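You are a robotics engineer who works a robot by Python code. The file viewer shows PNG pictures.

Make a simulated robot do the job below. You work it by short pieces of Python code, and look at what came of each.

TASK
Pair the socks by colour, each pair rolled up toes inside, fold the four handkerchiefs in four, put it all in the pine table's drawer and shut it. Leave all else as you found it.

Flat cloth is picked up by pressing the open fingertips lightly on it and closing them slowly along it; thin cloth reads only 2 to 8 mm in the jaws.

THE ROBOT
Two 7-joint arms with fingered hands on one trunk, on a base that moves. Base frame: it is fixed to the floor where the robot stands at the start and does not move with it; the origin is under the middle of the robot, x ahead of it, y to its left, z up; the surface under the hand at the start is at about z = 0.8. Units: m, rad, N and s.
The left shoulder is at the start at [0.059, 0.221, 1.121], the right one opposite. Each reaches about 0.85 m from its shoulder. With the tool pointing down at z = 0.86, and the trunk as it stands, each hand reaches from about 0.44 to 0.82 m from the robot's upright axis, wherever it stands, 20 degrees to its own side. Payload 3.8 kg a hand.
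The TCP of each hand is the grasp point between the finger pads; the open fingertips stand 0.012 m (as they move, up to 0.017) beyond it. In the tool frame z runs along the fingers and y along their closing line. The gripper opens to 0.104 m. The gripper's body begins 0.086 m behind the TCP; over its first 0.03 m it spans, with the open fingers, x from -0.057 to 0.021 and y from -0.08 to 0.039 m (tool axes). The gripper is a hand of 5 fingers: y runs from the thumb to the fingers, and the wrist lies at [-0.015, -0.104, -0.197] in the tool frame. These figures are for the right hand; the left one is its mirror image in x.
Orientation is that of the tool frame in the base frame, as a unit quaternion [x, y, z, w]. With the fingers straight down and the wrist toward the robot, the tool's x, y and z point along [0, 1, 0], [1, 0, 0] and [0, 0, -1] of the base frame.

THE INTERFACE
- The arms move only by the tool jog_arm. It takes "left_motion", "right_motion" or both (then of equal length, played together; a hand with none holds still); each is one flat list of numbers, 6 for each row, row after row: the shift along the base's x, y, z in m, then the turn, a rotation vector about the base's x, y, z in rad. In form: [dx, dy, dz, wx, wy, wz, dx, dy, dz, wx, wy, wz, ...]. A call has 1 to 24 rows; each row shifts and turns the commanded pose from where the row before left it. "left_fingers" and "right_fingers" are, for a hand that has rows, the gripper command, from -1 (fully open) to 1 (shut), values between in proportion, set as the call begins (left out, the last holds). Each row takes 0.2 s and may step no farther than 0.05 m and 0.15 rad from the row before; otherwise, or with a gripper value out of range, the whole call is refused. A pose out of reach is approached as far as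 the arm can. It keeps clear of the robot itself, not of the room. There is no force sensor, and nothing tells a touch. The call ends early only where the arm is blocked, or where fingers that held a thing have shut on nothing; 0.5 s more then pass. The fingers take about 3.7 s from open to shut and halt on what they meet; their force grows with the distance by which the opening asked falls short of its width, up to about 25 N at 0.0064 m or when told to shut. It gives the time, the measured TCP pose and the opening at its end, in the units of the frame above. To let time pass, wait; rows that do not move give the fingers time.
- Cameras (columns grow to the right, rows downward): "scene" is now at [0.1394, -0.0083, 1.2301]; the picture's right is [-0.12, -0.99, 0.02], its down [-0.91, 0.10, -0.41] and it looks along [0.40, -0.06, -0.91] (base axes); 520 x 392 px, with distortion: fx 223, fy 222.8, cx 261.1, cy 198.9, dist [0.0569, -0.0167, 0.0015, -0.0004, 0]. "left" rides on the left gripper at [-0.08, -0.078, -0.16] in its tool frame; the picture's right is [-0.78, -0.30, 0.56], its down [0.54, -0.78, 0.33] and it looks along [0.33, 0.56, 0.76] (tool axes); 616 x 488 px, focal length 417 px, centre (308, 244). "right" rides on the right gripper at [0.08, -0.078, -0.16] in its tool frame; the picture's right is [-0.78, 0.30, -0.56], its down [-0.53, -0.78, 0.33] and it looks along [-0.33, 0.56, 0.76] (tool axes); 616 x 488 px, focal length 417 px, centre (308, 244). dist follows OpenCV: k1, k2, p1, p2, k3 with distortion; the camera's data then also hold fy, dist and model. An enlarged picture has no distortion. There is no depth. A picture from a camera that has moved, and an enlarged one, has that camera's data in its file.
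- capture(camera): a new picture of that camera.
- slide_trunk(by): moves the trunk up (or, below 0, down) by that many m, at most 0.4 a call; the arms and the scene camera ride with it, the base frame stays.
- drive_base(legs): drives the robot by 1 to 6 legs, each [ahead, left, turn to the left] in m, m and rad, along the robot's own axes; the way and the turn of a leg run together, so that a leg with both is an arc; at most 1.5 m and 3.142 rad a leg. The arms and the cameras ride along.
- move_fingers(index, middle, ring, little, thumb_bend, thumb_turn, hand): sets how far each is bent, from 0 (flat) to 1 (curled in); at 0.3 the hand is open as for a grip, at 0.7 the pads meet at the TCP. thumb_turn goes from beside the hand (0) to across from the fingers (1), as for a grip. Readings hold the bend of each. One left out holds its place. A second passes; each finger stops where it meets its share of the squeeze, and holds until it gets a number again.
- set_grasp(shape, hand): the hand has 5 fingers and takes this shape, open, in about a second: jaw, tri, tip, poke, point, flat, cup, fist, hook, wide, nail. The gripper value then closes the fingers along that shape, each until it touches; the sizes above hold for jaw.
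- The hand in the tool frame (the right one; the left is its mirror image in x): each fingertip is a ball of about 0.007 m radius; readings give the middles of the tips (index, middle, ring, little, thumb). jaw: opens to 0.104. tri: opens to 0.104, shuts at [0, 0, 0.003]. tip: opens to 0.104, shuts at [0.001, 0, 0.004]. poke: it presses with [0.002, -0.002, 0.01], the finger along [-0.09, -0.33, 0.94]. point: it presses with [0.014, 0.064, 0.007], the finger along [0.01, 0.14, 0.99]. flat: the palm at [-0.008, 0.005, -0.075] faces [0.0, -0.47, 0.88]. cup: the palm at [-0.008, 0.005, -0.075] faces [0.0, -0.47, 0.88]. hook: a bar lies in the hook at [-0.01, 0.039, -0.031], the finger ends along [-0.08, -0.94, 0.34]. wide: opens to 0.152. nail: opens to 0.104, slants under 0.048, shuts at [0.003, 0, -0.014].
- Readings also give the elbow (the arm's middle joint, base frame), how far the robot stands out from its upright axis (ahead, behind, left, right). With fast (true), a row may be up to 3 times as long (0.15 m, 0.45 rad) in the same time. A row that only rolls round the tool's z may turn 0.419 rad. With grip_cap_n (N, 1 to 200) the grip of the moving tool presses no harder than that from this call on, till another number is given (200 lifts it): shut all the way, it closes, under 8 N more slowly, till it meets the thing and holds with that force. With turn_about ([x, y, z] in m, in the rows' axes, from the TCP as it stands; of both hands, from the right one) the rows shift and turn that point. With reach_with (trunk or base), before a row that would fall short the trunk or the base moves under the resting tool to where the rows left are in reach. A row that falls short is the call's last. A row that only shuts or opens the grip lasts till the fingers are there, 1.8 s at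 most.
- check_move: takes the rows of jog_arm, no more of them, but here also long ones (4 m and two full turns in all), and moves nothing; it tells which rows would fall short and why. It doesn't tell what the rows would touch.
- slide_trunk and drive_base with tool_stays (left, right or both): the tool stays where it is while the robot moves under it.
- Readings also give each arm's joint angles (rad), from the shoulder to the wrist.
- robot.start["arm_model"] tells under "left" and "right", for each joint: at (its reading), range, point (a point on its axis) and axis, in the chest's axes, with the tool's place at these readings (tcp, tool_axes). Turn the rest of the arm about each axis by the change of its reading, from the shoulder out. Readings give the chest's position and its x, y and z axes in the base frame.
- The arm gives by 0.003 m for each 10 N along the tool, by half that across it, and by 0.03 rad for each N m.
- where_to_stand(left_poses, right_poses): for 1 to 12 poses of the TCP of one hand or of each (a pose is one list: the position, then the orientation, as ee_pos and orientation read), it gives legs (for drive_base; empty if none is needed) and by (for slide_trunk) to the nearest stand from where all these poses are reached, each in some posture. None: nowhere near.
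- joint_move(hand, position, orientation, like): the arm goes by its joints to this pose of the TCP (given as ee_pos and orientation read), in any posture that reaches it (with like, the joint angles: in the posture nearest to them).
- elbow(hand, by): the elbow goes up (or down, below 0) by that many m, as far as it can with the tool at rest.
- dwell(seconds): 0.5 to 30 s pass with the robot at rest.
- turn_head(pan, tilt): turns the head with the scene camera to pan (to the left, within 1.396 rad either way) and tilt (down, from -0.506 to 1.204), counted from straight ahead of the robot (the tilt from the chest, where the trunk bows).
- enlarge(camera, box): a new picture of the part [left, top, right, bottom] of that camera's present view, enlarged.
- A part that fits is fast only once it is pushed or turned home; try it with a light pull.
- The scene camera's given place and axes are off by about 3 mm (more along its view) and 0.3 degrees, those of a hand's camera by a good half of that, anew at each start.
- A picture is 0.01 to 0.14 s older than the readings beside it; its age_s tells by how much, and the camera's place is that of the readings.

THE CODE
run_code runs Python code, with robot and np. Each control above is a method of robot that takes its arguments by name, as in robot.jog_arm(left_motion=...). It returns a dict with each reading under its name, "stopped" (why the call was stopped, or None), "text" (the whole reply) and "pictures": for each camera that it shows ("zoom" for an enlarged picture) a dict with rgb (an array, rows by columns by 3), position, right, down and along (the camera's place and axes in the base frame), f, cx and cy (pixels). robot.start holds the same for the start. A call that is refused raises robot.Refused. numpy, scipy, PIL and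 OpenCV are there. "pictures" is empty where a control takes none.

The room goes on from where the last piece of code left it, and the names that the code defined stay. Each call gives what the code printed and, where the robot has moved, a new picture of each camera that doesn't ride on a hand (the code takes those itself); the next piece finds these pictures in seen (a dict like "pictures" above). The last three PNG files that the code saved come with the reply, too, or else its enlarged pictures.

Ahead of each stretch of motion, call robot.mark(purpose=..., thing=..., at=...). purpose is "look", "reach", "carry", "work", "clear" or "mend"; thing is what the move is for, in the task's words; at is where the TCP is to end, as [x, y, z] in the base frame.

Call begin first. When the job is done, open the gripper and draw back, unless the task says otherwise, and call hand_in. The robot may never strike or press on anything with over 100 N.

Request:
begin()

```text
The code runs in /workdir/runs/start0.
t: 0.0
left_ee_pos: [0.5167, 0.114, 0.8391]
left_orientation: [0.71, 0.705, -0.001, 0.002]
left_opening: 0.1038
left_shape: jaw
left_bend: [0.3, 0.3, 0.3, 0.3, 0.3, 0.97]
left_fingertips: [[-0.0062, 0.0579, 0.0033], [0.0112, 0.059, 0.0037], [0.0284, 0.0605, -0.0002], [0.0431, 0.0569, -0.0192], [0.0002, -0.0587, 0.0015]]
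left_joint angles: [0.92, 0.721, -0.925, 2.049, 0.501, -1.496, 0.991]
left_elbow: [0.2321, 0.3961, 0.961]
right_ee_pos: [0.4385, -0.3004, 0.8342]
right_orientation: [0.706, 0.708, 0.002, -0.003]
right_opening: 0.1038
right_shape: jaw
right_bend: [0.3, 0.3, 0.3, 0.3, 0.3, 0.97]
right_fingertips: [[0.0059, 0.0582, 0.0028], [-0.0112, 0.0582, 0.0045], [-0.0278, 0.0587, 0.0003], [-0.0433, 0.0571, -0.0187], [-0.0002, -0.0587, 0.002]]
right_joint angles: [-0.14, 1.239, 0.106, 2.316, -2.367, 1.124, -2.393]
right_elbow: [0.0591, -0.4982, 1.0238]
trunk travel left (down, up): [-0.201, 0.255]
robot x, y, heading: [-0.0017, 0.0004, 0.001]
stands out: [0.59, 0.32, 0.47, 0.58]
chest position: [0.0199, -0.0001, 1.1271]
chest axes: [[0.9853, 0.0, -0.1708], [0.0, 1.0, 0.0], [0.1708, 0.0, 0.9853]]
head pan, tilt: [-0.117, 0.983]
at 0 s; pictures: scene
```

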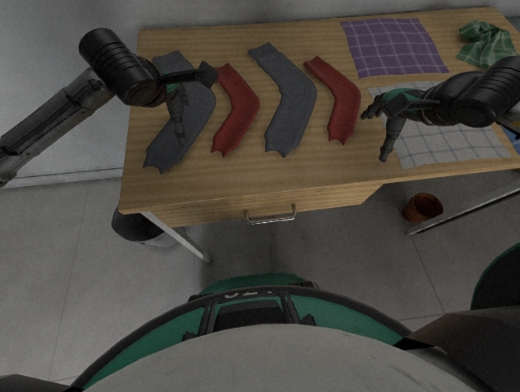

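```python
import json
print(robot.start.keys())
print(robot.start['arm_model'])
from PIL import Image
def save(p,name,scale=1):
    im=Image.fromarray(p['rgb'].astype('uint8'))
    if scale!=1: im=im.resize((int(im.width*scale),int(im.height*scale)),Image.LANCZOS)
    im.save(name)
r=robot.capture(camera='scene'); p=r['pictures']['scene']
print({k:v for k,v in p.items() if k!='rgb'})
S0=p
save(p,'s.png',2.5)
L0=robot.capture(camera='left')['pictures']['left']; save(L0,'l.png',1.5)
R0=robot.capture(camera='right')['pictures']['right']; save(R0,'r.png',1.5)
```

```text
dict_keys(['stopped', 'text', 't', 'left_ee_pos', 'left_orientation', 'left_opening', 'left_shape', 'left_bend', 'left_fingertips', 'left_joint angles', 'left_elbow', 'right_ee_pos', 'right_orientation', 'right_opening', 'right_shape', 'right_bend', 'right_fingertips', 'right_joint angles', 'right_elbow', 'trunk travel left (down, up)', 'robot x, y, heading', 'stands out', 'chest position', 'chest axes', 'head pan, tilt', 'pictures', 'arm_model'])
{'left': {'at': [0.92014, 0.72047, -0.9252, 2.04954, 0.50039, -1.49662, 0.99065], 'range': [[-1.15192, 2.96706], [-0.40143, 2.56563], [-2.56563, 2.56563], [0.03491, 2.51327], [-2.86234, 2.86234], [-2.00713, 2.00713], [-3.00197, 3.00197]], 'point': [[0.0397, 0.1521, 0.0002], [0.0397, 0.2212, 0.0002], [0.0921, 0.279, -0.0397], [0.2375, 0.3961, -0.128], [0.308, 0.3174, -0.1009], [0.4017, 0.1308, -0.0225], [0.4419, 0.1304, -0.06]], 'axis': [[0.0, -1.0, 0.0], [0.6056, 0.0, 0.7958], [-0.598, -0.6598, 0.4551], [-0.1678, -0.4522, -0.876], [-0.4202, 0.8367, -0.3514], [-0.5751, -0.545, -0.6101], [-0.7312, 0.0079, 0.6822]], 'slides': [False, False, False, False, False, False, False], 'tcp': [0.5386, 0.1142, -0.1986], 'tool_axes': [[0.0084, 1.0, -0.0027], [0.9848, -0.0078, 0.1734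], [0.1734, -0.0041, -0.9848]]}, 'right': {'at': [-0.13875, 1.23988, 0.10559, 2.3164, -2.36614, 1.12364, -2.39285], 'range': [[-1.15192, 2.96706], [-0.40143, 2.56563], [-2.56563, 2.56563], [0.03491, 2.51327], [-2.86234, 2.86234], [-2.00713, 2.00713], [-3.00197, 3.00197]], 'point': [[0.0397, -0.152, 0.0002], [0.0397, -0.221, 0.0002], [0.0358, -0.3039, -0.028], [0.0561, -0.4982, -0.0949], [0.1554, -0.4548, -0.0827], [0.3258, -0.3173, -0.0403], [0.3659, -0.3169, -0.078]], 'axis': [[0.0, -1.0, 0.0], [-0.9904, 0.0, 0.1381], [-0.0449, -0.9457, -0.3218], [0.0254, -0.3231, 0.946], [0.7641, 0.6164, 0.19], [-0.4694, 0.7334, -0.4918], [0.7294, 0.0081, -0.6841]], 'slides': [False, False, False, False, False, False, False], 'tcp': [0.4623, -0.3005, -0.2167], 'tool_axes': [[-0.005, 1.0, 0.0065], [0.9853, 0.0038, 0.1708], [0.1708, 0.0072, -0.9853]]}}
{'position': array([ 0.1394, -0.0083,  1.2301]), 'right': array([-0.1153, -0.9931,  0.02  ]), 'down': array([-0.9087,  0.0974, -0.4059]), 'along': array([ 0.4012, -0.0649, -0.9137]), 'f': 223.0, 'cx': 261.1, 'cy': 198.9, 'fy': 222.8, 'dist': array([ 0.0569, -0.0167,  0.0015, -0.0004,  0.    ]), 'model': 'radial', 'age_s': 0.024}
at 0 s; pictures: s.png, l.png, r.png
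```

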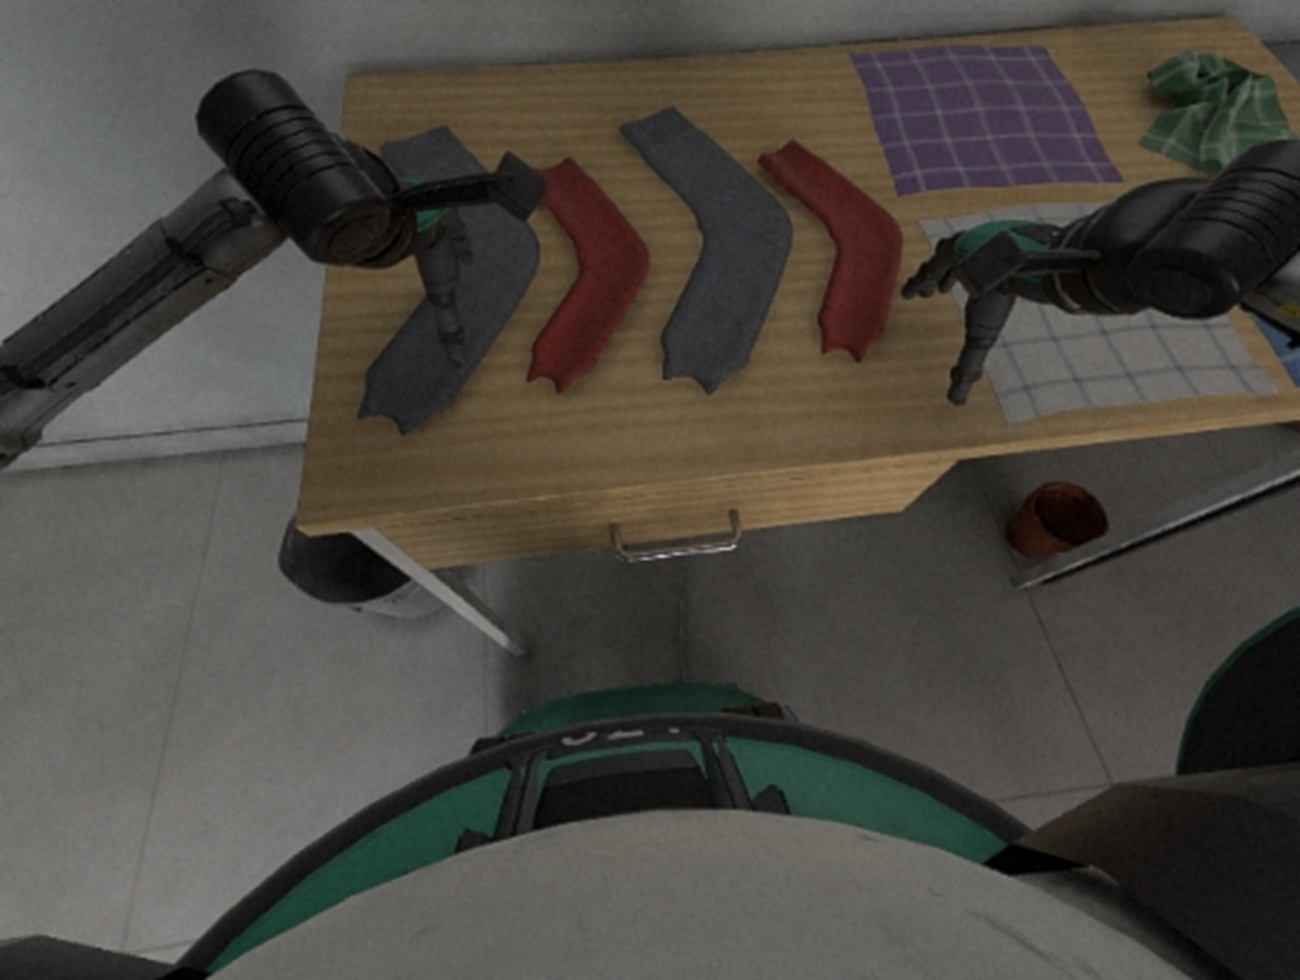

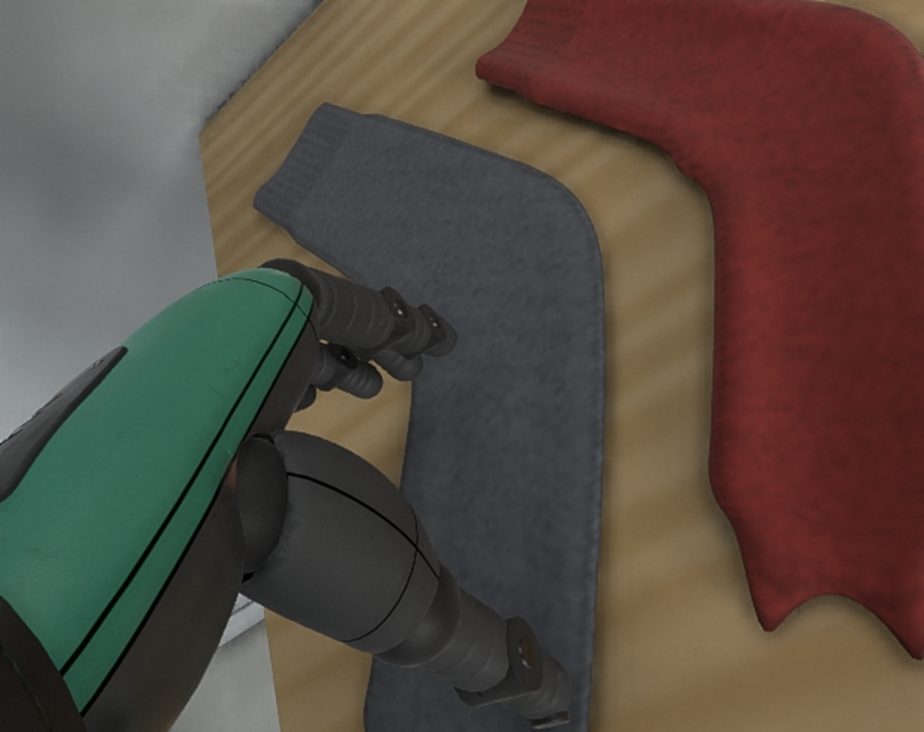

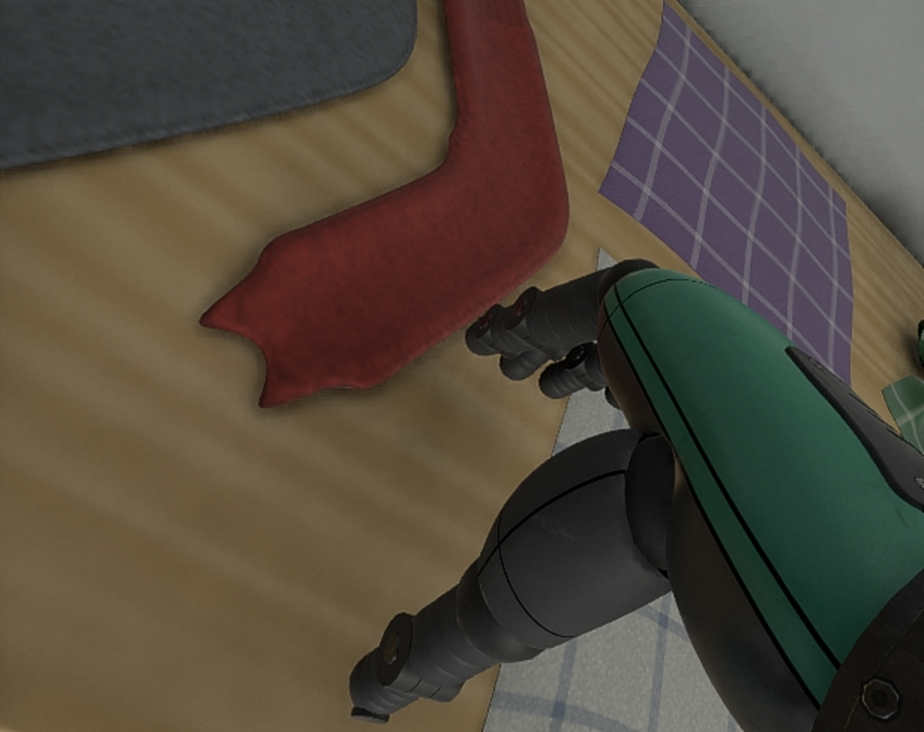

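```python
z1=robot.enlarge(camera='scene',box=[120,10,380,206])['pictures']['zoom']; save(z1,'z1.png',2)
print(z1['rgb'].shape,{k:v for k,v in z1.items() if k!='rgb'})
robot.mark(purpose='look',thing='handkerchiefs',at=[0.4385,-0.3004,0.8342])
r=robot.turn_head(pan=-0.85,tilt=0.6)
print(r['text'])
S1=robot.capture(camera='scene')['pictures']['scene']; save(S1,'s.png',2.5)
```

```text
(392, 520, 3) {'position': array([ 0.1394, -0.0083,  1.2301]), 'right': array([-0.1153, -0.9931,  0.02  ]), 'down': array([-0.9087,  0.0974, -0.4059]), 'along': array([ 0.4012, -0.0649, -0.9137]), 'f': 453.7, 'cx': 281.3, 'cy': 375.7, 'age_s': 0.024}
t: 1.5
left_ee_pos: [0.5167, 0.114, 0.8391]
left_orientation: [0.71, 0.705, -0.001, 0.002]
left_opening: 0.1038
left_shape: jaw
left_bend: [0.3, 0.3, 0.3, 0.3, 0.3, 0.97]
left_fingertips: [[-0.0062, 0.0579, 0.0033], [0.0112, 0.059, 0.0037], [0.0284, 0.0605, -0.0002], [0.0431, 0.0569, -0.0192], [0.0002, -0.0587, 0.0015]]
left_joint angles: [0.92, 0.721, -0.925, 2.049, 0.501, -1.496, 0.991]
left_elbow: [0.2321, 0.3961, 0.961]
right_ee_pos: [0.4385, -0.3004, 0.8342]
right_orientation: [0.706, 0.708, 0.002, -0.003]
right_opening: 0.1038
right_shape: jaw
right_bend: [0.3, 0.3, 0.3, 0.3, 0.3, 0.97]
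right_fingertips: [[0.0059, 0.0582, 0.0028], [-0.0112, 0.0582, 0.0045], [-0.0278, 0.0587, 0.0003], [-0.0433, 0.0571, -0.0187], [-0.0002, -0.0587, 0.002]]
right_joint angles: [-0.14, 1.239, 0.106, 2.316, -2.367, 1.124, -2.393]
right_elbow: [0.0591, -0.4982, 1.0238]
trunk travel left (down, up): [-0.201, 0.255]
robot x, y, heading: [-0.0017, 0.0004, 0.001]
stands out: [0.59, 0.32, 0.47, 0.58]
chest position: [0.0199, -0.0001, 1.1271]
chest axes: [[0.9853, 0.0, -0.1708], [0.0, 1.0, 0.0001], [0.1708, 0.0, 0.9853]]
head pan, tilt: [-0.848, 0.6]
at 1 s; pictures: scene, z1.png, s.png
```

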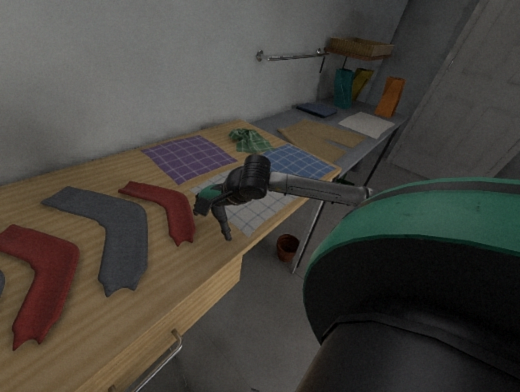

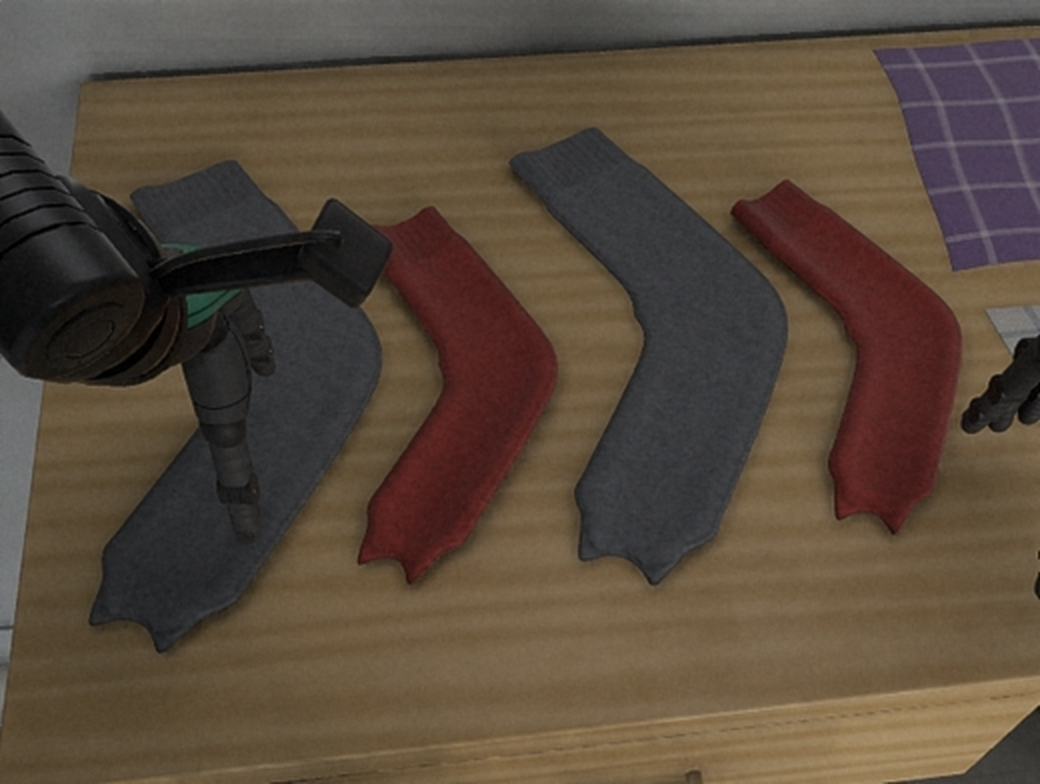

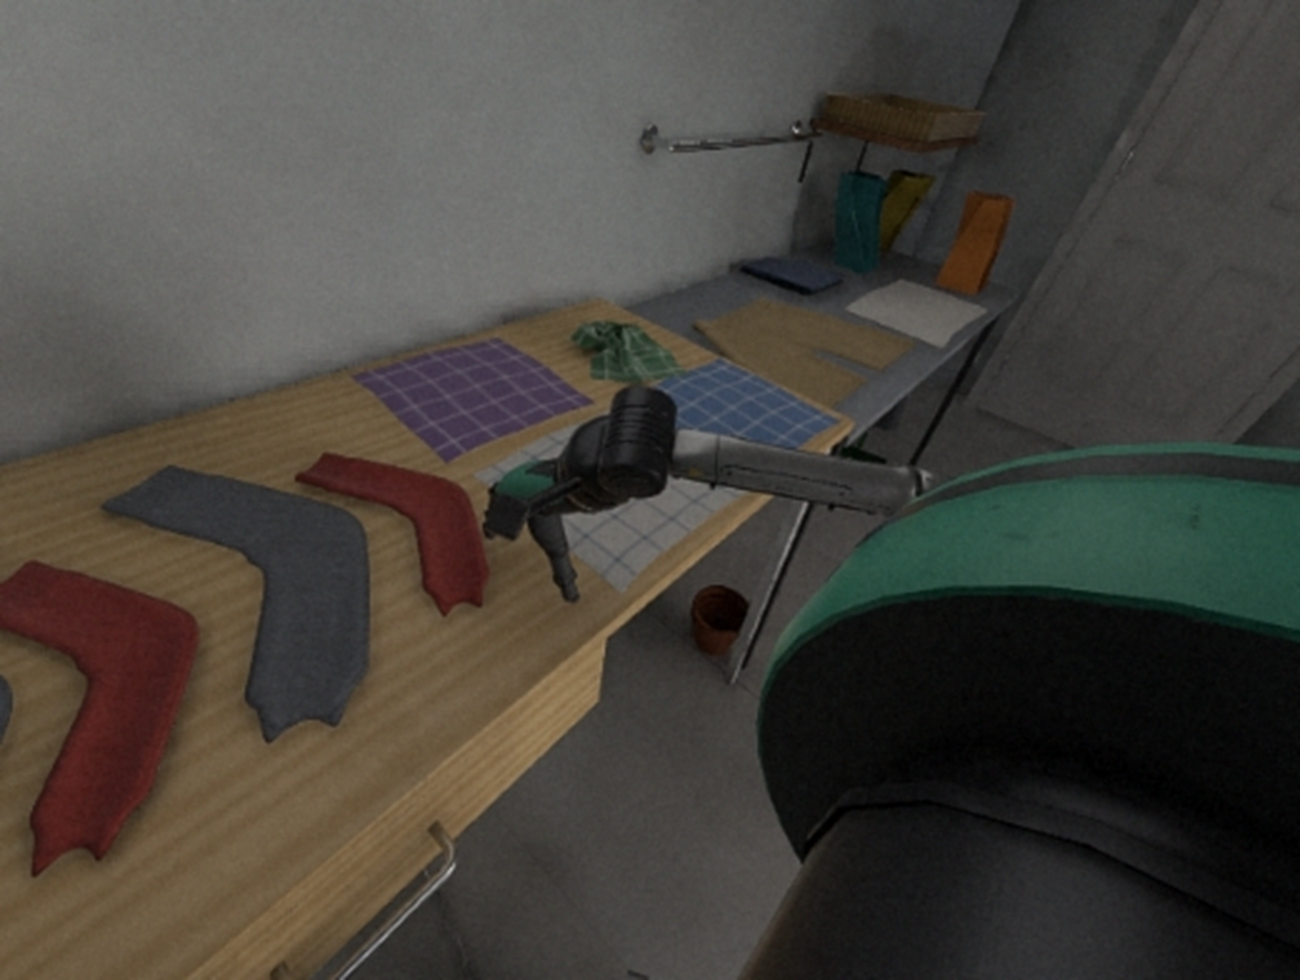

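```python
import cv2
from scipy.spatial.transform import Rotation as Rot
np.set_printoptions(precision=4,suppress=True,linewidth=150)
def proj(p,X):
    X=np.asarray(X,float); d=X-p['position']
    zc=d@p['along']; x=(d@p['right'])/zc; y=(d@p['down'])/zc
    if 'dist' in p and p.get('dist') is not None:
        k1,k2,p1,p2,k3=p['dist']; r2=np.minimum(x*x+y*y,2.6)
        f=1+k1*r2+k2*r2*r2+k3*r2**3
        x,y=x*f+2*p1*x*y+p2*(r2+2*x*x), y*f+p1*(r2+2*y*y)+2*p2*x*y
    u=p['f']*x+p['cx']; v=p.get('fy',p['f'])*y+p['cy']
    u=np.where(zc>0.01,u,-1e4)
    return np.stack([u,v],-1)
def ray(p,uv):
    uv=np.asarray(uv,float)
    x=(uv[0]-p['cx'])/p['f']; y=(uv[1]-p['cy'])/p.get('fy',p['f'])
    if p.get('dist') is not None:
        K=np.array([[p['f'],0,p['cx']],[0,p['fy'],p['cy']],[0,0,1]])
        x,y=cv2.undistortPointsIter(uv.reshape(1,1,2),K,np.array(p['dist']),None,None,(3,50,1e-9)).ravel()
    d=p['along']+x*p['right']+y*p['down']
    return d/np.linalg.norm(d)
def onz(p,uv,z):
    d=ray(p,uv); return p['position']+d*(z-p['position'][2])/d[2]
def tri(*obs):
    A=np.zeros((3,3));b=np.zeros(3)
    for p,uv in obs:
        d=ray(p,uv);M=np.eye(3)-np.outer(d,d);A+=M;b+=M@p['position']
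    X=np.linalg.solve(A,b)
    return X,[float(np.linalg.norm(np.cross(X-p['position'],ray(p,uv)))) for p,uv in obs]
def top(p,xr,yr,z,res=0.001,name=None,grid=0.05,gain=1.3,marks=None):
    xs=np.arange(xr[1],xr[0],-res); ys=np.arange(yr[1],yr[0],-res)
    Y,X=np.meshgrid(ys,xs)
    uv=proj(p,np.stack([X,Y,np.full_like(X,z)],-1)).astype('float32')
    im=cv2.remap(p['rgb'].astype('uint8'),uv[...,0],uv[...,1],cv2.INTER_CUBIC)
    im=np.clip(im.astype(float)*gain,0,255).astype('uint8')
    if grid:
        ov=im.copy()
        for x in np.arange(np.ceil(xr[0]/grid)*grid,xr[1],grid):
            r=int(round((xr[1]-x)/res)); cv2.line(ov,(0,r),(im.shape[1],r),(255,255,255),1)
        for y in np.arange(np.ceil(yr[0]/grid)*grid,yr[1],grid):
            c=int(round((yr[1]-y)/res)); cv2.line(ov,(c,0),(c,im.shape[0]),(255,255,255),1)
        im=cv2.addWeighted(im,0.8,ov,0.2,0)
        for x in np.arange(np.ceil(xr[0]/grid)*grid,xr[1],grid):
            r=int(round((xr[1]-x)/res)); cv2.putText(im,'%.2f'%x,(2,r-2),0,0.4,(255,255,0),1,cv2.LINE_AA)
        for y in np.arange(np.ceil(yr[0]/grid)*grid,yr[1],grid):
            c=int(round((yr[1]-y)/res)); cv2.putText(im,'%.2f'%y,(c-15,12),0,0.4,(0,255,255),1,cv2.LINE_AA)
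    if marks is not None:
        for m in marks:
            cv2.circle(im,(int(round((yr[1]-m[1])/res)),int(round((xr[1]-m[0])/res))),3,(0,255,0),-1)
    if name: Image.fromarray(im).save(name)
    return im
# toe spikes of right red sock
print(tri((R0,np.array([200,322])/1.5),(z1,np.array([836,518])/2),(S1,np.array([445,615])/2.5)))
print(tri((R0,np.array([262,407])/1.5),(z1,np.array([895,535])/2),(S1,np.array([481,606])/2.5)))
print('purple corner',tri((R0,np.array([599,191])/1.5),(z1,np.array([953,270])/2)))
print('white corner',tri((R0,np.array([599,248])/1.5),(z1,np.array([986,309])/2)))
print('table corner',tri((L0,np.array([200,135])/1.5),(z1,np.array([81,84])/2)))
print('red toe',tri((L0,np.array([768,632])/1.5),(z1,np.array([358,563])/2)))
print('grey cuff',tri((L0,np.array([326,103])/1.5),(z1,np.array([234,160])/2)))
top(S0,(0.25,0.95),(-0.9,0.35),0.8,name='t0.png');
top(S1,(0.25,0.95),(-1.2,0.05),0.8,name='t1.png');
```

```text
(array([ 0.4539, -0.215 ,  0.8097]), [0.0011501069895303972, 0.002767099285811654, 0.0033695287360724375])
(array([ 0.438 , -0.2439,  0.8126]), [0.0009022901392806106, 0.0023561000022146216, 0.0031693976248045])
purple corner (array([ 0.6546, -0.3439,  0.8026]), [0.0011950998301473229, 0.0011950998301472708])
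white corner (array([ 0.611 , -0.3514,  0.8068]), [0.0016614777831084858, 0.0016614777831085192])
table corner (array([0.9314, 0.2651, 0.7919]), [0.00015550499087529077, 0.00015550499087550837])
red toe (array([0.4508, 0.0624, 0.8085]), [0.0004913001418281911, 0.0004913001418282362])
grey cuff (array([0.8341, 0.1468, 0.7897]), [6.548482013764074e-05, 6.548482013760796e-05])
at 1 s; pictures: t0.png, t1.png
```

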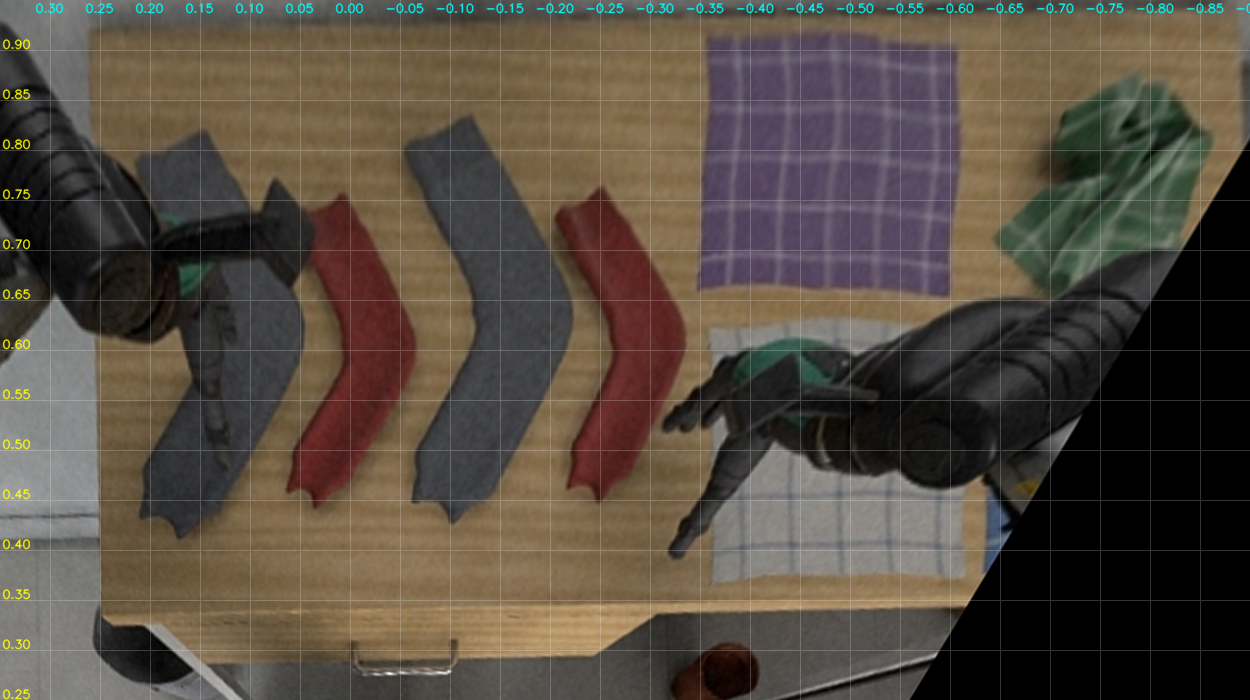

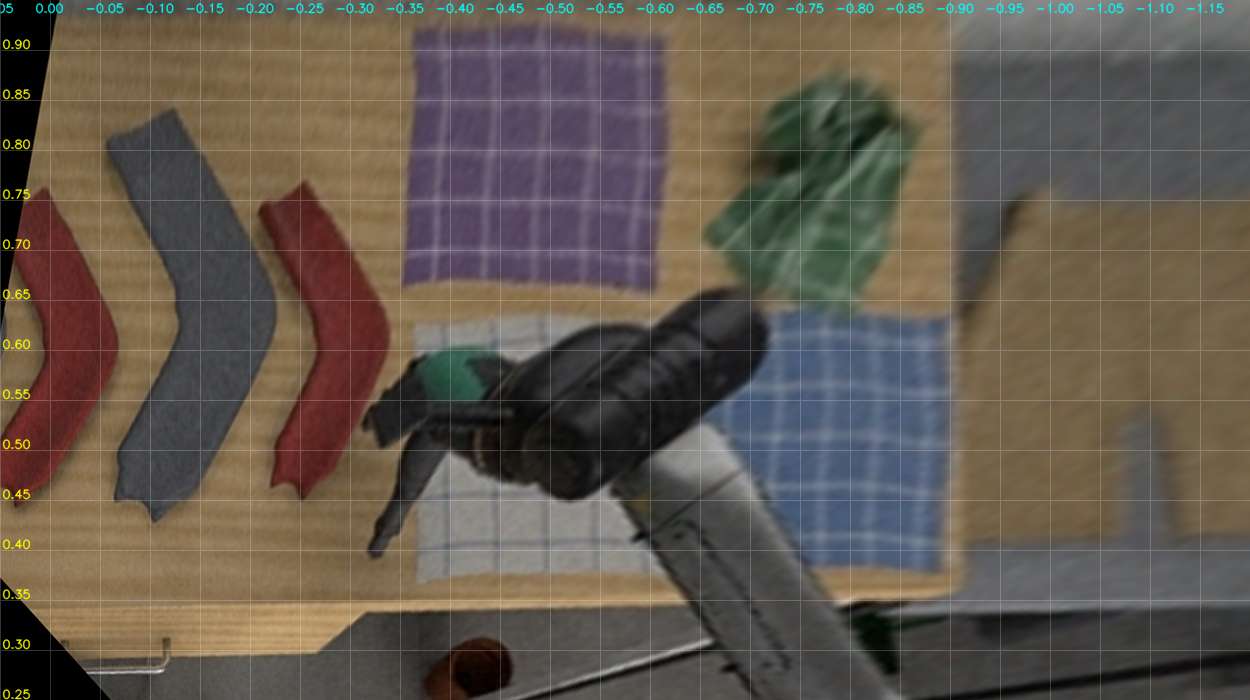

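```python
a=robot.enlarge(camera='right',box=[110,100,400,330])['pictures']['zoom']; save(a,'a.png',1.6)
b=robot.enlarge(camera='left',box=[140,0,440,238])['pictures']['zoom']; save(b,'b.png',1.6)
c=robot.enlarge(camera='scene',box=[130,100,350,266])['pictures']['zoom']; save(c,'c.png',2)
print(a['rgb'].shape)
```

```text
(488, 616, 3)
at 1 s; pictures: a.png, b.png, c.png
```

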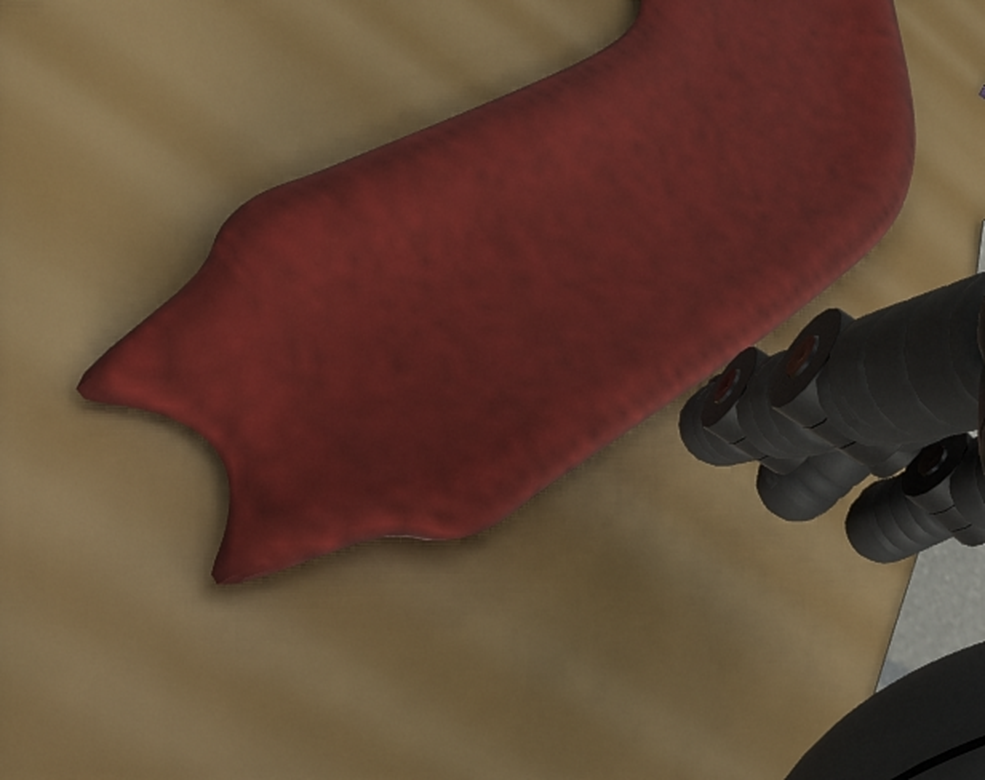

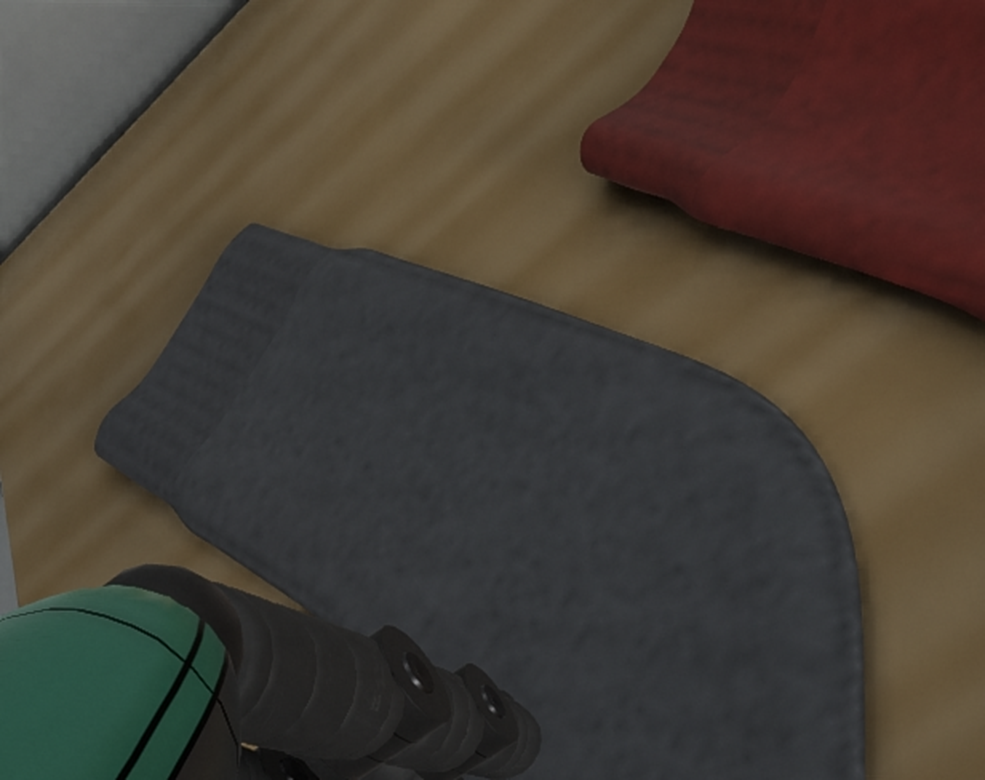

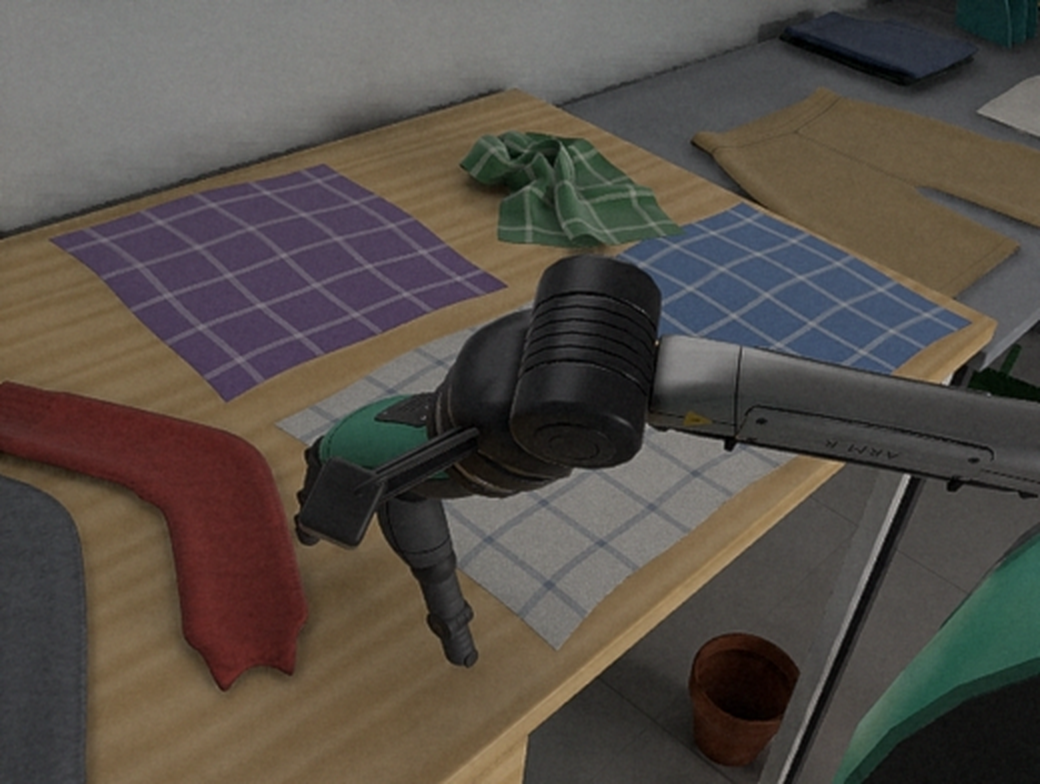

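```python
R_DOWN=Rot.from_matrix(np.array([[0,1,0],[1,0,0],[0,0,-1]]).T)
def ori(yaw=0,pitch=0,roll=0):
    # yaw about z (deg); pitch>0: wrist goes forward (roll forward) ; roll about heading axis
    return Rot.from_euler('z',yaw,degrees=True)*Rot.from_euler('y',pitch,degrees=True)*Rot.from_euler('x',roll,degrees=True)*R_DOWN
def pose(p,R): return [float(v) for v in list(p)+list(R.as_quat())]
print(ori(0,30).apply([0,0,1]), ori(0,30).apply([0,-0.104,-0.197]))
def wts(L=None,Rr=None):
    kw={}
    if L: kw['left_poses']=L
    if Rr: kw['right_poses']=Rr
    try:
        r=robot.where_to_stand(**kw); print(r['text'] if 'text' in r else r)
    except Exception as e: print('ERR',e)
wts([pose([0.49,0.03,0.815],ori(-25)),pose([0.49,-0.245,0.815],ori(-25))],[pose([0.70,0.01,0.815],ori(25)),pose([0.71,-0.25,0.815],ori(25))])
wts([pose([0.48,-0.11,0.815],ori(-25)),pose([0.465,0.165,0.815],ori(-25))],[pose([0.78,-0.11,0.815],ori(25)),pose([0.77,0.16,0.815],ori(25))])
wts([pose([0.89,-0.38,0.815],ori(0))],[pose([0.89,-0.58,0.815],ori(0))])
wts(None,[pose([0.95,-0.3,0.815],ori(0))])
for z in (0.2,0.3,0.4,0.5,0.6): print(z,onz(S0,np.array([670,683])/2.5,z),onz(S0,np.array([640,715])/2.5,z+0.4))
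```

```text
[-0.5    0.    -0.866] [0.0084 0.     0.2226]
legs: [[0.075, 0.0, 0.0]]
by: -0.1
legs: [[0.075, 0.0, 0.0], [0.0, 0.0, 0.262]]
by: -0.1
legs: [[0.225, -0.525, 0.0]]
by: -0.1
legs: [[0.15, -0.45, 0.0], [0.0, 0.0, 1.047]]
by: -0.1
0.2 [ 0.2347 -0.0705  0.2   ] [ 0.17   -0.0111  0.6   ]
0.3 [ 0.2254 -0.0644  0.3   ] [ 0.1652 -0.0107  0.7   ]
0.4 [ 0.2162 -0.0584  0.4   ] [ 0.1603 -0.0102  0.8   ]
0.5 [ 0.2069 -0.0524  0.5   ] [ 0.1554 -0.0098  0.9   ]
0.6 [ 0.1977 -0.0463  0.6   ] [ 0.1506 -0.0093  1.    ]
at 1 s; pictures: scene
```

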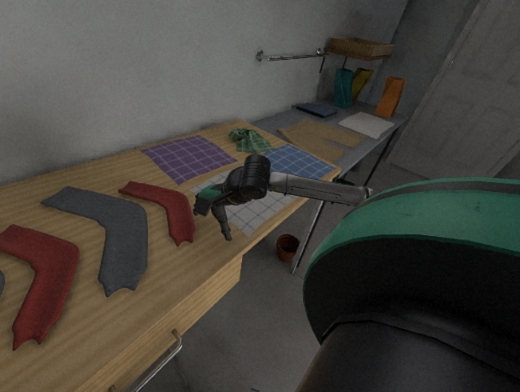

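```python
from scipy.optimize import least_squares
AM=robot.start['arm_model']
def _rod(a,t):
    K=np.array([[0,-a[2],a[1]],[a[2],0,-a[0]],[-a[1],a[0],0]])
    return np.eye(3)+np.sin(t)*K+(1-np.cos(t))*K@K
ARM={h:dict(at=np.array(m['at']),rng=np.array(m['range']),pt=np.array(m['point']),ax=np.array(m['axis'])/np.linalg.norm(m['axis'],axis=1)[:,None],tcp=np.array(m['tcp']),T=Rot.from_matrix(np.array(m['tool_axes']).T).as_matrix()) for h,m in AM.items()}
def fk(h,q,chest):
    m=ARM[h];R=np.eye(3);t=np.zeros(3);pts=[]
    for i in range(7):
        pts.append(R@m['pt'][i]+t)
        Ri=_rod(m['ax'][i],q[i]-m['at'][i]); t=t+R@(m['pt'][i]-Ri@m['pt'][i]); R=R@Ri
    cp,cR=chest
    return cR@(R@m['tcp']+t)+cp, cR@R@m['T'], np.array(pts)@cR.T+cp
def chest_of(r): return np.array(r['chest position']),np.array(r['chest axes']).T
def ik(h,p,R,chest,q0,w=0.003):
    m=ARM[h];Rm=R.as_matrix();lo,hi=m['rng'][:,0]+0.03,m['rng'][:,1]-0.03
    q0=np.clip(q0,lo+1e-3,hi-1e-3)
    def f(q):
        P,Q,_=fk(h,q,chest)
        return np.r_[P-p,0.2*Rot.from_matrix(Q@Rm.T).as_rotvec(),w*(q-q0)]
    s=least_squares(f,q0,bounds=(lo,hi),max_nfev=60)
    return s.x,np.linalg.norm(s.fun[:6])
ST=robot.start
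print(fk('left',ST['left_joint angles'],chest_of(ST)))
r=robot.check_move(left_motion=[-0.03,-0.08,0,0,0,-0.4],right_motion=[0.26,0.31,0,0,0,0.4]); print(r['text'])
```

```text
(array([0.5168, 0.1143, 0.8393]), array([[ 0.0071,  1.    ,  0.0022],
       [ 1.    , -0.0071, -0.0046],
       [-0.0046,  0.0022, -1.    ]]), array([[0.0591, 0.152 , 1.1205],
       [0.0591, 0.2211, 1.1205],
       [0.1038, 0.2789, 1.0723],
       [0.232 , 0.3961, 0.9605],
       [0.3061, 0.3175, 0.9751],
       [0.412 , 0.131 , 1.0362],
       [0.4452, 0.1306, 0.9924]]))
every row is in reach
left fingertips at the last pose, as now bent (base frame): [[0.537, 0.006, 0.837], [0.545, 0.021, 0.836], [0.553, 0.036, 0.839], [0.556, 0.051, 0.858], [0.432, 0.058, 0.837]]
right fingertips at the last pose, as now bent (base frame): [[0.749, 0.038, 0.832], [0.757, 0.023, 0.831], [0.764, 0.007, 0.834], [0.768, -0.008, 0.853], [0.644, -0.014, 0.833]]
at 1 s; pictures: scene
```

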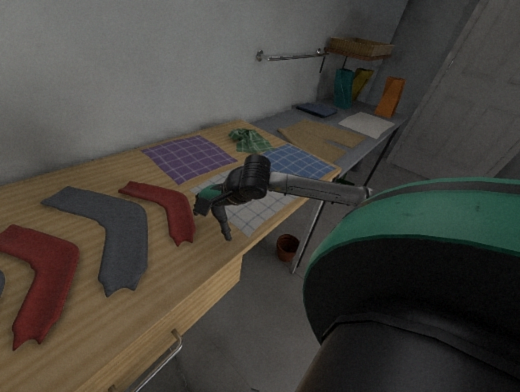

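```python
top(z1,(0.38,0.88),(-0.37,0.25),0.806,res=0.0005,name='t0.png',gain=1.5);
# plane sweep for table height between right hand camera and scene zoom, left likewise
def ncc(pa,pb,xr,yr,z):
    a=top(pa,xr,yr,z,grid=0).astype(float);b=top(pb,xr,yr,z,grid=0).astype(float)
    a=cv2.GaussianBlur(a,(0,0),1.5);b=cv2.GaussianBlur(b,(0,0),1.5)
    a-=cv2.GaussianBlur(a,(0,0),12);b-=cv2.GaussianBlur(b,(0,0),12)
    return (a*b).sum()/np.sqrt((a*a).sum()*(b*b).sum())
for nm,pa,pb,xr,yr in [('purple',R0,S0,(0.66,0.85),(-0.45,-0.33)),('purple S1',R0,S1,(0.66,0.85),(-0.45,-0.33)),('redB',R0,z1,(0.43,0.62),(-0.29,-0.17)),('wood',R0,z1,(0.37,0.43),(-0.29,-0.22)),('redA',L0,z1,(0.44,0.6),(0.0,0.07))]:
    zs=np.arange(0.785,0.82,0.001); sc=[ncc(pa,pb,xr,yr,z) for z in zs]; print(nm,zs[np.argmax(sc)],max(sc))
```

```text
purple 0.795 0.6437313114989939
purple S1 0.785 0.32570950121325937
redB 0.803 0.8864364997942871
wood 0.804 0.9270065132746431
redA 0.807 0.7930184385792562
at 1 s; pictures: t0.png
```

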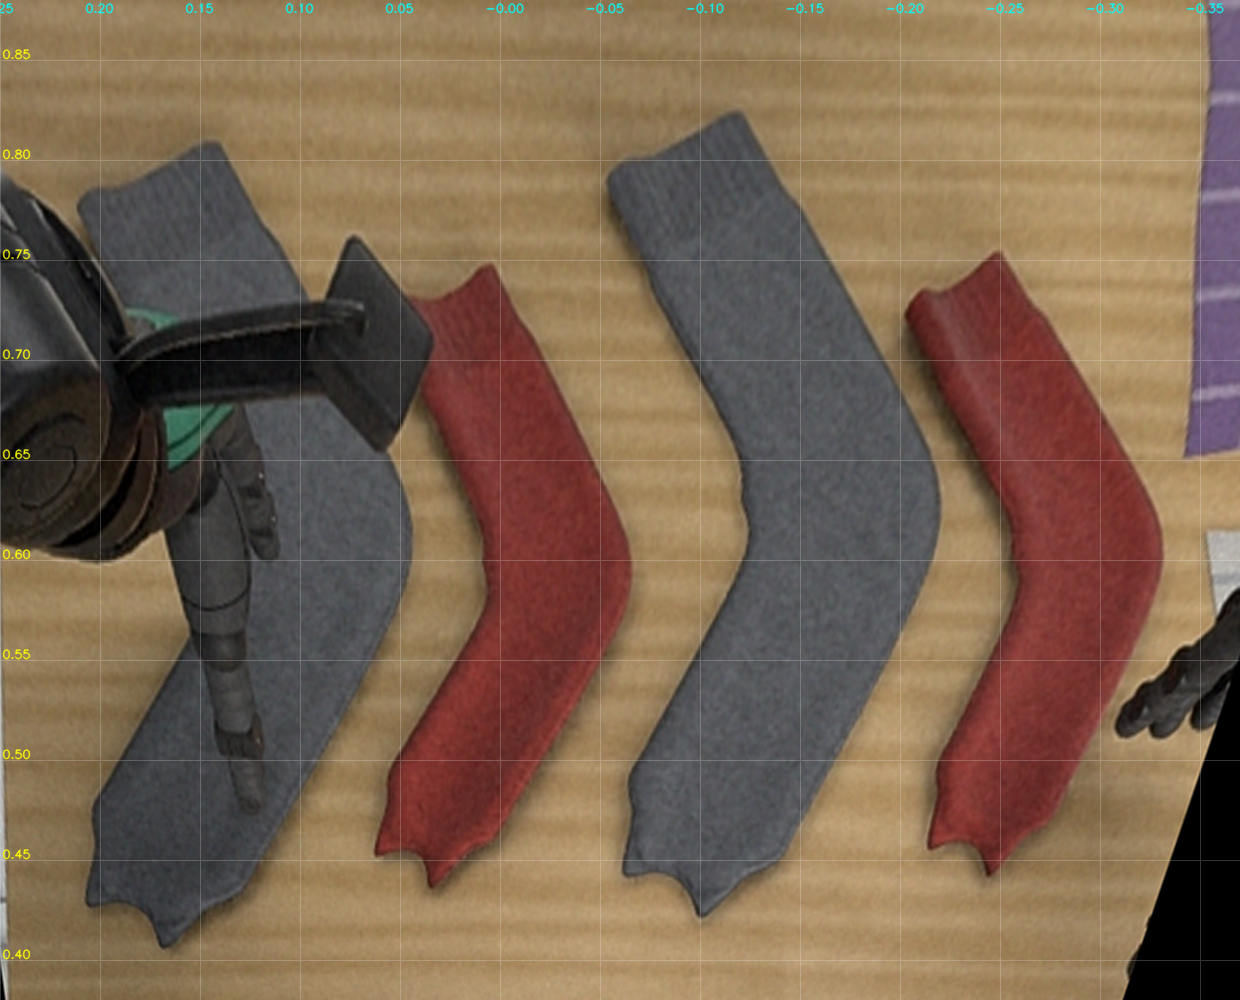

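```python
from scipy.spatial.transform import Slerp
H=('left','right')
CMD={h:(np.array(ST[h+'_ee_pos']),Rot.from_quat(ST[h+'_orientation'])) for h in H}
LAST=ST; LOG=[]
def meas(h): return np.array(LAST[h+'_ee_pos']),Rot.from_quat(LAST[h+'_orientation'])
def sync(hs=H):
    for h in hs: CMD[h]=meas(h)
def ypr(R):
    return (R*R_DOWN.inv()).as_euler('ZYX',degrees=True)
def tips(h):
    p,R=meas(h); return p+R.apply(np.array(LAST[h+'_fingertips']))
def upd(r,quiet=False,hs=H):
    global LAST
    LAST=r
    for h in H: LOG.append((h,r[h+'_opening'],r[h+'_shape'],np.array(r[h+'_fingertips']),r[h+'_bend']))
    if r.get('stopped'): print('STOPPED:',r['stopped'])
    if not quiet:
        for h in hs:
            p,R=meas(h)
            print(h[0].upper(),p,'ypr',np.round(ypr(R),1),'err mm',np.round((p-CMD[h][0])*1000,1),'op',r[h+'_opening'],'tipz',np.round(tips(h)[:,2]-0.007,4))
        print('t',r['t'],'base',r['robot x, y, heading'],'chest',r['chest position'])
    return r
def seg(a,b,n,ease=False):
    s=np.arange(1,n+1)/n
    if ease: s=0.5*s+0.5*(0.5-0.5*np.cos(np.pi*s))
    rv=(b[1]*a[1].inv()).as_rotvec()
    return [(a[0]+(np.asarray(b[0])-a[0])*t,Rot.from_rotvec(rv*t)*a[1]) for t in s]
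def nsteps(a,b,v,w):
    return max(1,int(np.ceil(np.linalg.norm(np.asarray(b[0])-a[0])/v-1e-6)),int(np.ceil((b[1]*a[1].inv()).magnitude()/w-1e-6)))
def paths(L=None,R=None,v=0.035,w=0.13,start=None):
    W={h:x for h,x in (('left',L),('right',R)) if x}
    cur={h:(start or CMD)[h] for h in W}; out={h:[] for h in W}
    K=len(next(iter(W.values())))
    for k in range(K):
        vv=v[k] if isinstance(v,(list,tuple)) else v
        nx={h:(np.array(W[h][k][0],float),W[h][k][1]) for h in W}
        n=max(nsteps(cur[h],nx[h],vv,w) for h in W)
        for h in W: out[h]+=seg(cur[h],nx[h],n); cur[h]=nx[h]
    return out
def rows(h,ps,start=None):
    a=start or CMD[h];o=[]
    for b in ps:
        o+=list(np.asarray(b[0])-a[0])+list((b[1]*a[1].inv()).as_rotvec()); a=b
    return [float(x) for x in o]
def gcmd(op): return float(np.clip(1-2*op/0.104,-1,1))
def play(P,lf=None,rf=None,quiet=False,**kw):
    n=len(next(iter(P.values()))); r=None
    nch=int(np.ceil(n/24)); sz=int(np.ceil(n/nch))
    for i in range(0,n,sz):
        a=dict(kw)
        for h in P:
            a[h+'_motion']=rows(h,P[h][i:i+sz])
            f=lf if h=='left' else rf
            if f is not None and i==0: a[h+'_fingers']=f
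        r=robot.jog_arm(**a)
        for h in P: CMD[h]=P[h][i:i+sz][-1]
        upd(r,quiet or i+sz<n,hs=tuple(P))
        if r.get('stopped'):
            print(r['text'][:600]); sync(tuple(P)); return r
    return r
def go(L=None,R=None,v=0.035,w=0.13,lf=None,rf=None,quiet=False,**kw):
    return play(paths(L,R,v,w),lf,rf,quiet,**kw)
def chk(L=None,R=None):
    a={}
    if L: a['left_motion']=rows('left',[(np.array(p,float),q) for p,q in L])
    if R: a['right_motion']=rows('right',[(np.array(p,float),q) for p,q in R])
    t=robot.check_move(**a)['text']; print('\n'.join(l for l in t.split('\n') if 'fingertips at' not in l))
def dirv(yaw): return np.array([np.cos(np.radians(yaw)),np.sin(np.radians(yaw)),0.])
def P3(p,z): return np.array([p[0],p[1],z])
def cap(c): return robot.capture(camera=c)['pictures'][c]
toeA=np.array([0.447,0.047,0]);cufA=np.array([0.738,0.027,0]);toeB=np.array([0.45,-0.229,0]);cufB=np.array([0.738,-0.227,0])
gl=toeA+0.045*dirv(-29)-0.005*dirv(61); gr=cufA-0.045*dirv(22)+0.005*dirv(112)
gl2=gl+0.025*dirv(-29); gr2=gr-0.025*dirv(22)
dl=toeB+0.07*dirv(-24)-0.005*dirv(66); dr=cufB-0.07*dirv(26)+0.005*dirv(116)
print(gl,gr,gl2,gr2,dl,dr)
chk([(P3(gl,0.85),ori(-29)),(P3(gl,0.818),ori(-29)),(P3(gl2,0.812),ori(-29)),(P3(gl2,0.9),ori(-29)),(P3(dl,0.9),ori(-24)),(P3(dl,0.82),ori(-24))],
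    [(P3(gr,0.85),ori(22)),(P3(gr,0.818),ori(22)),(P3(gr2,0.812),ori(22)),(P3(gr2,0.9),ori(22)),(P3(dr,0.9),ori(26)),(P3(dr,0.82),ori(26))])
```

```text
[0.4839 0.0208 0.    ] [0.6944 0.0148 0.    ] [0.5058 0.0087 0.    ] [0.6712 0.0054 0.    ] [ 0.5119 -0.262   0.    ] [ 0.6729 -0.2532  0.    ]
right hand would fall short: row 5, 6 (row 5: joint 7 at its end (1 is at the shoulder); short by 0.049 m and 0.017 rad; another posture of the arm reaches the last pose; with reach_with the robot looks for a place from which the rows are in reach)
at 1 s; pictures: scene
```

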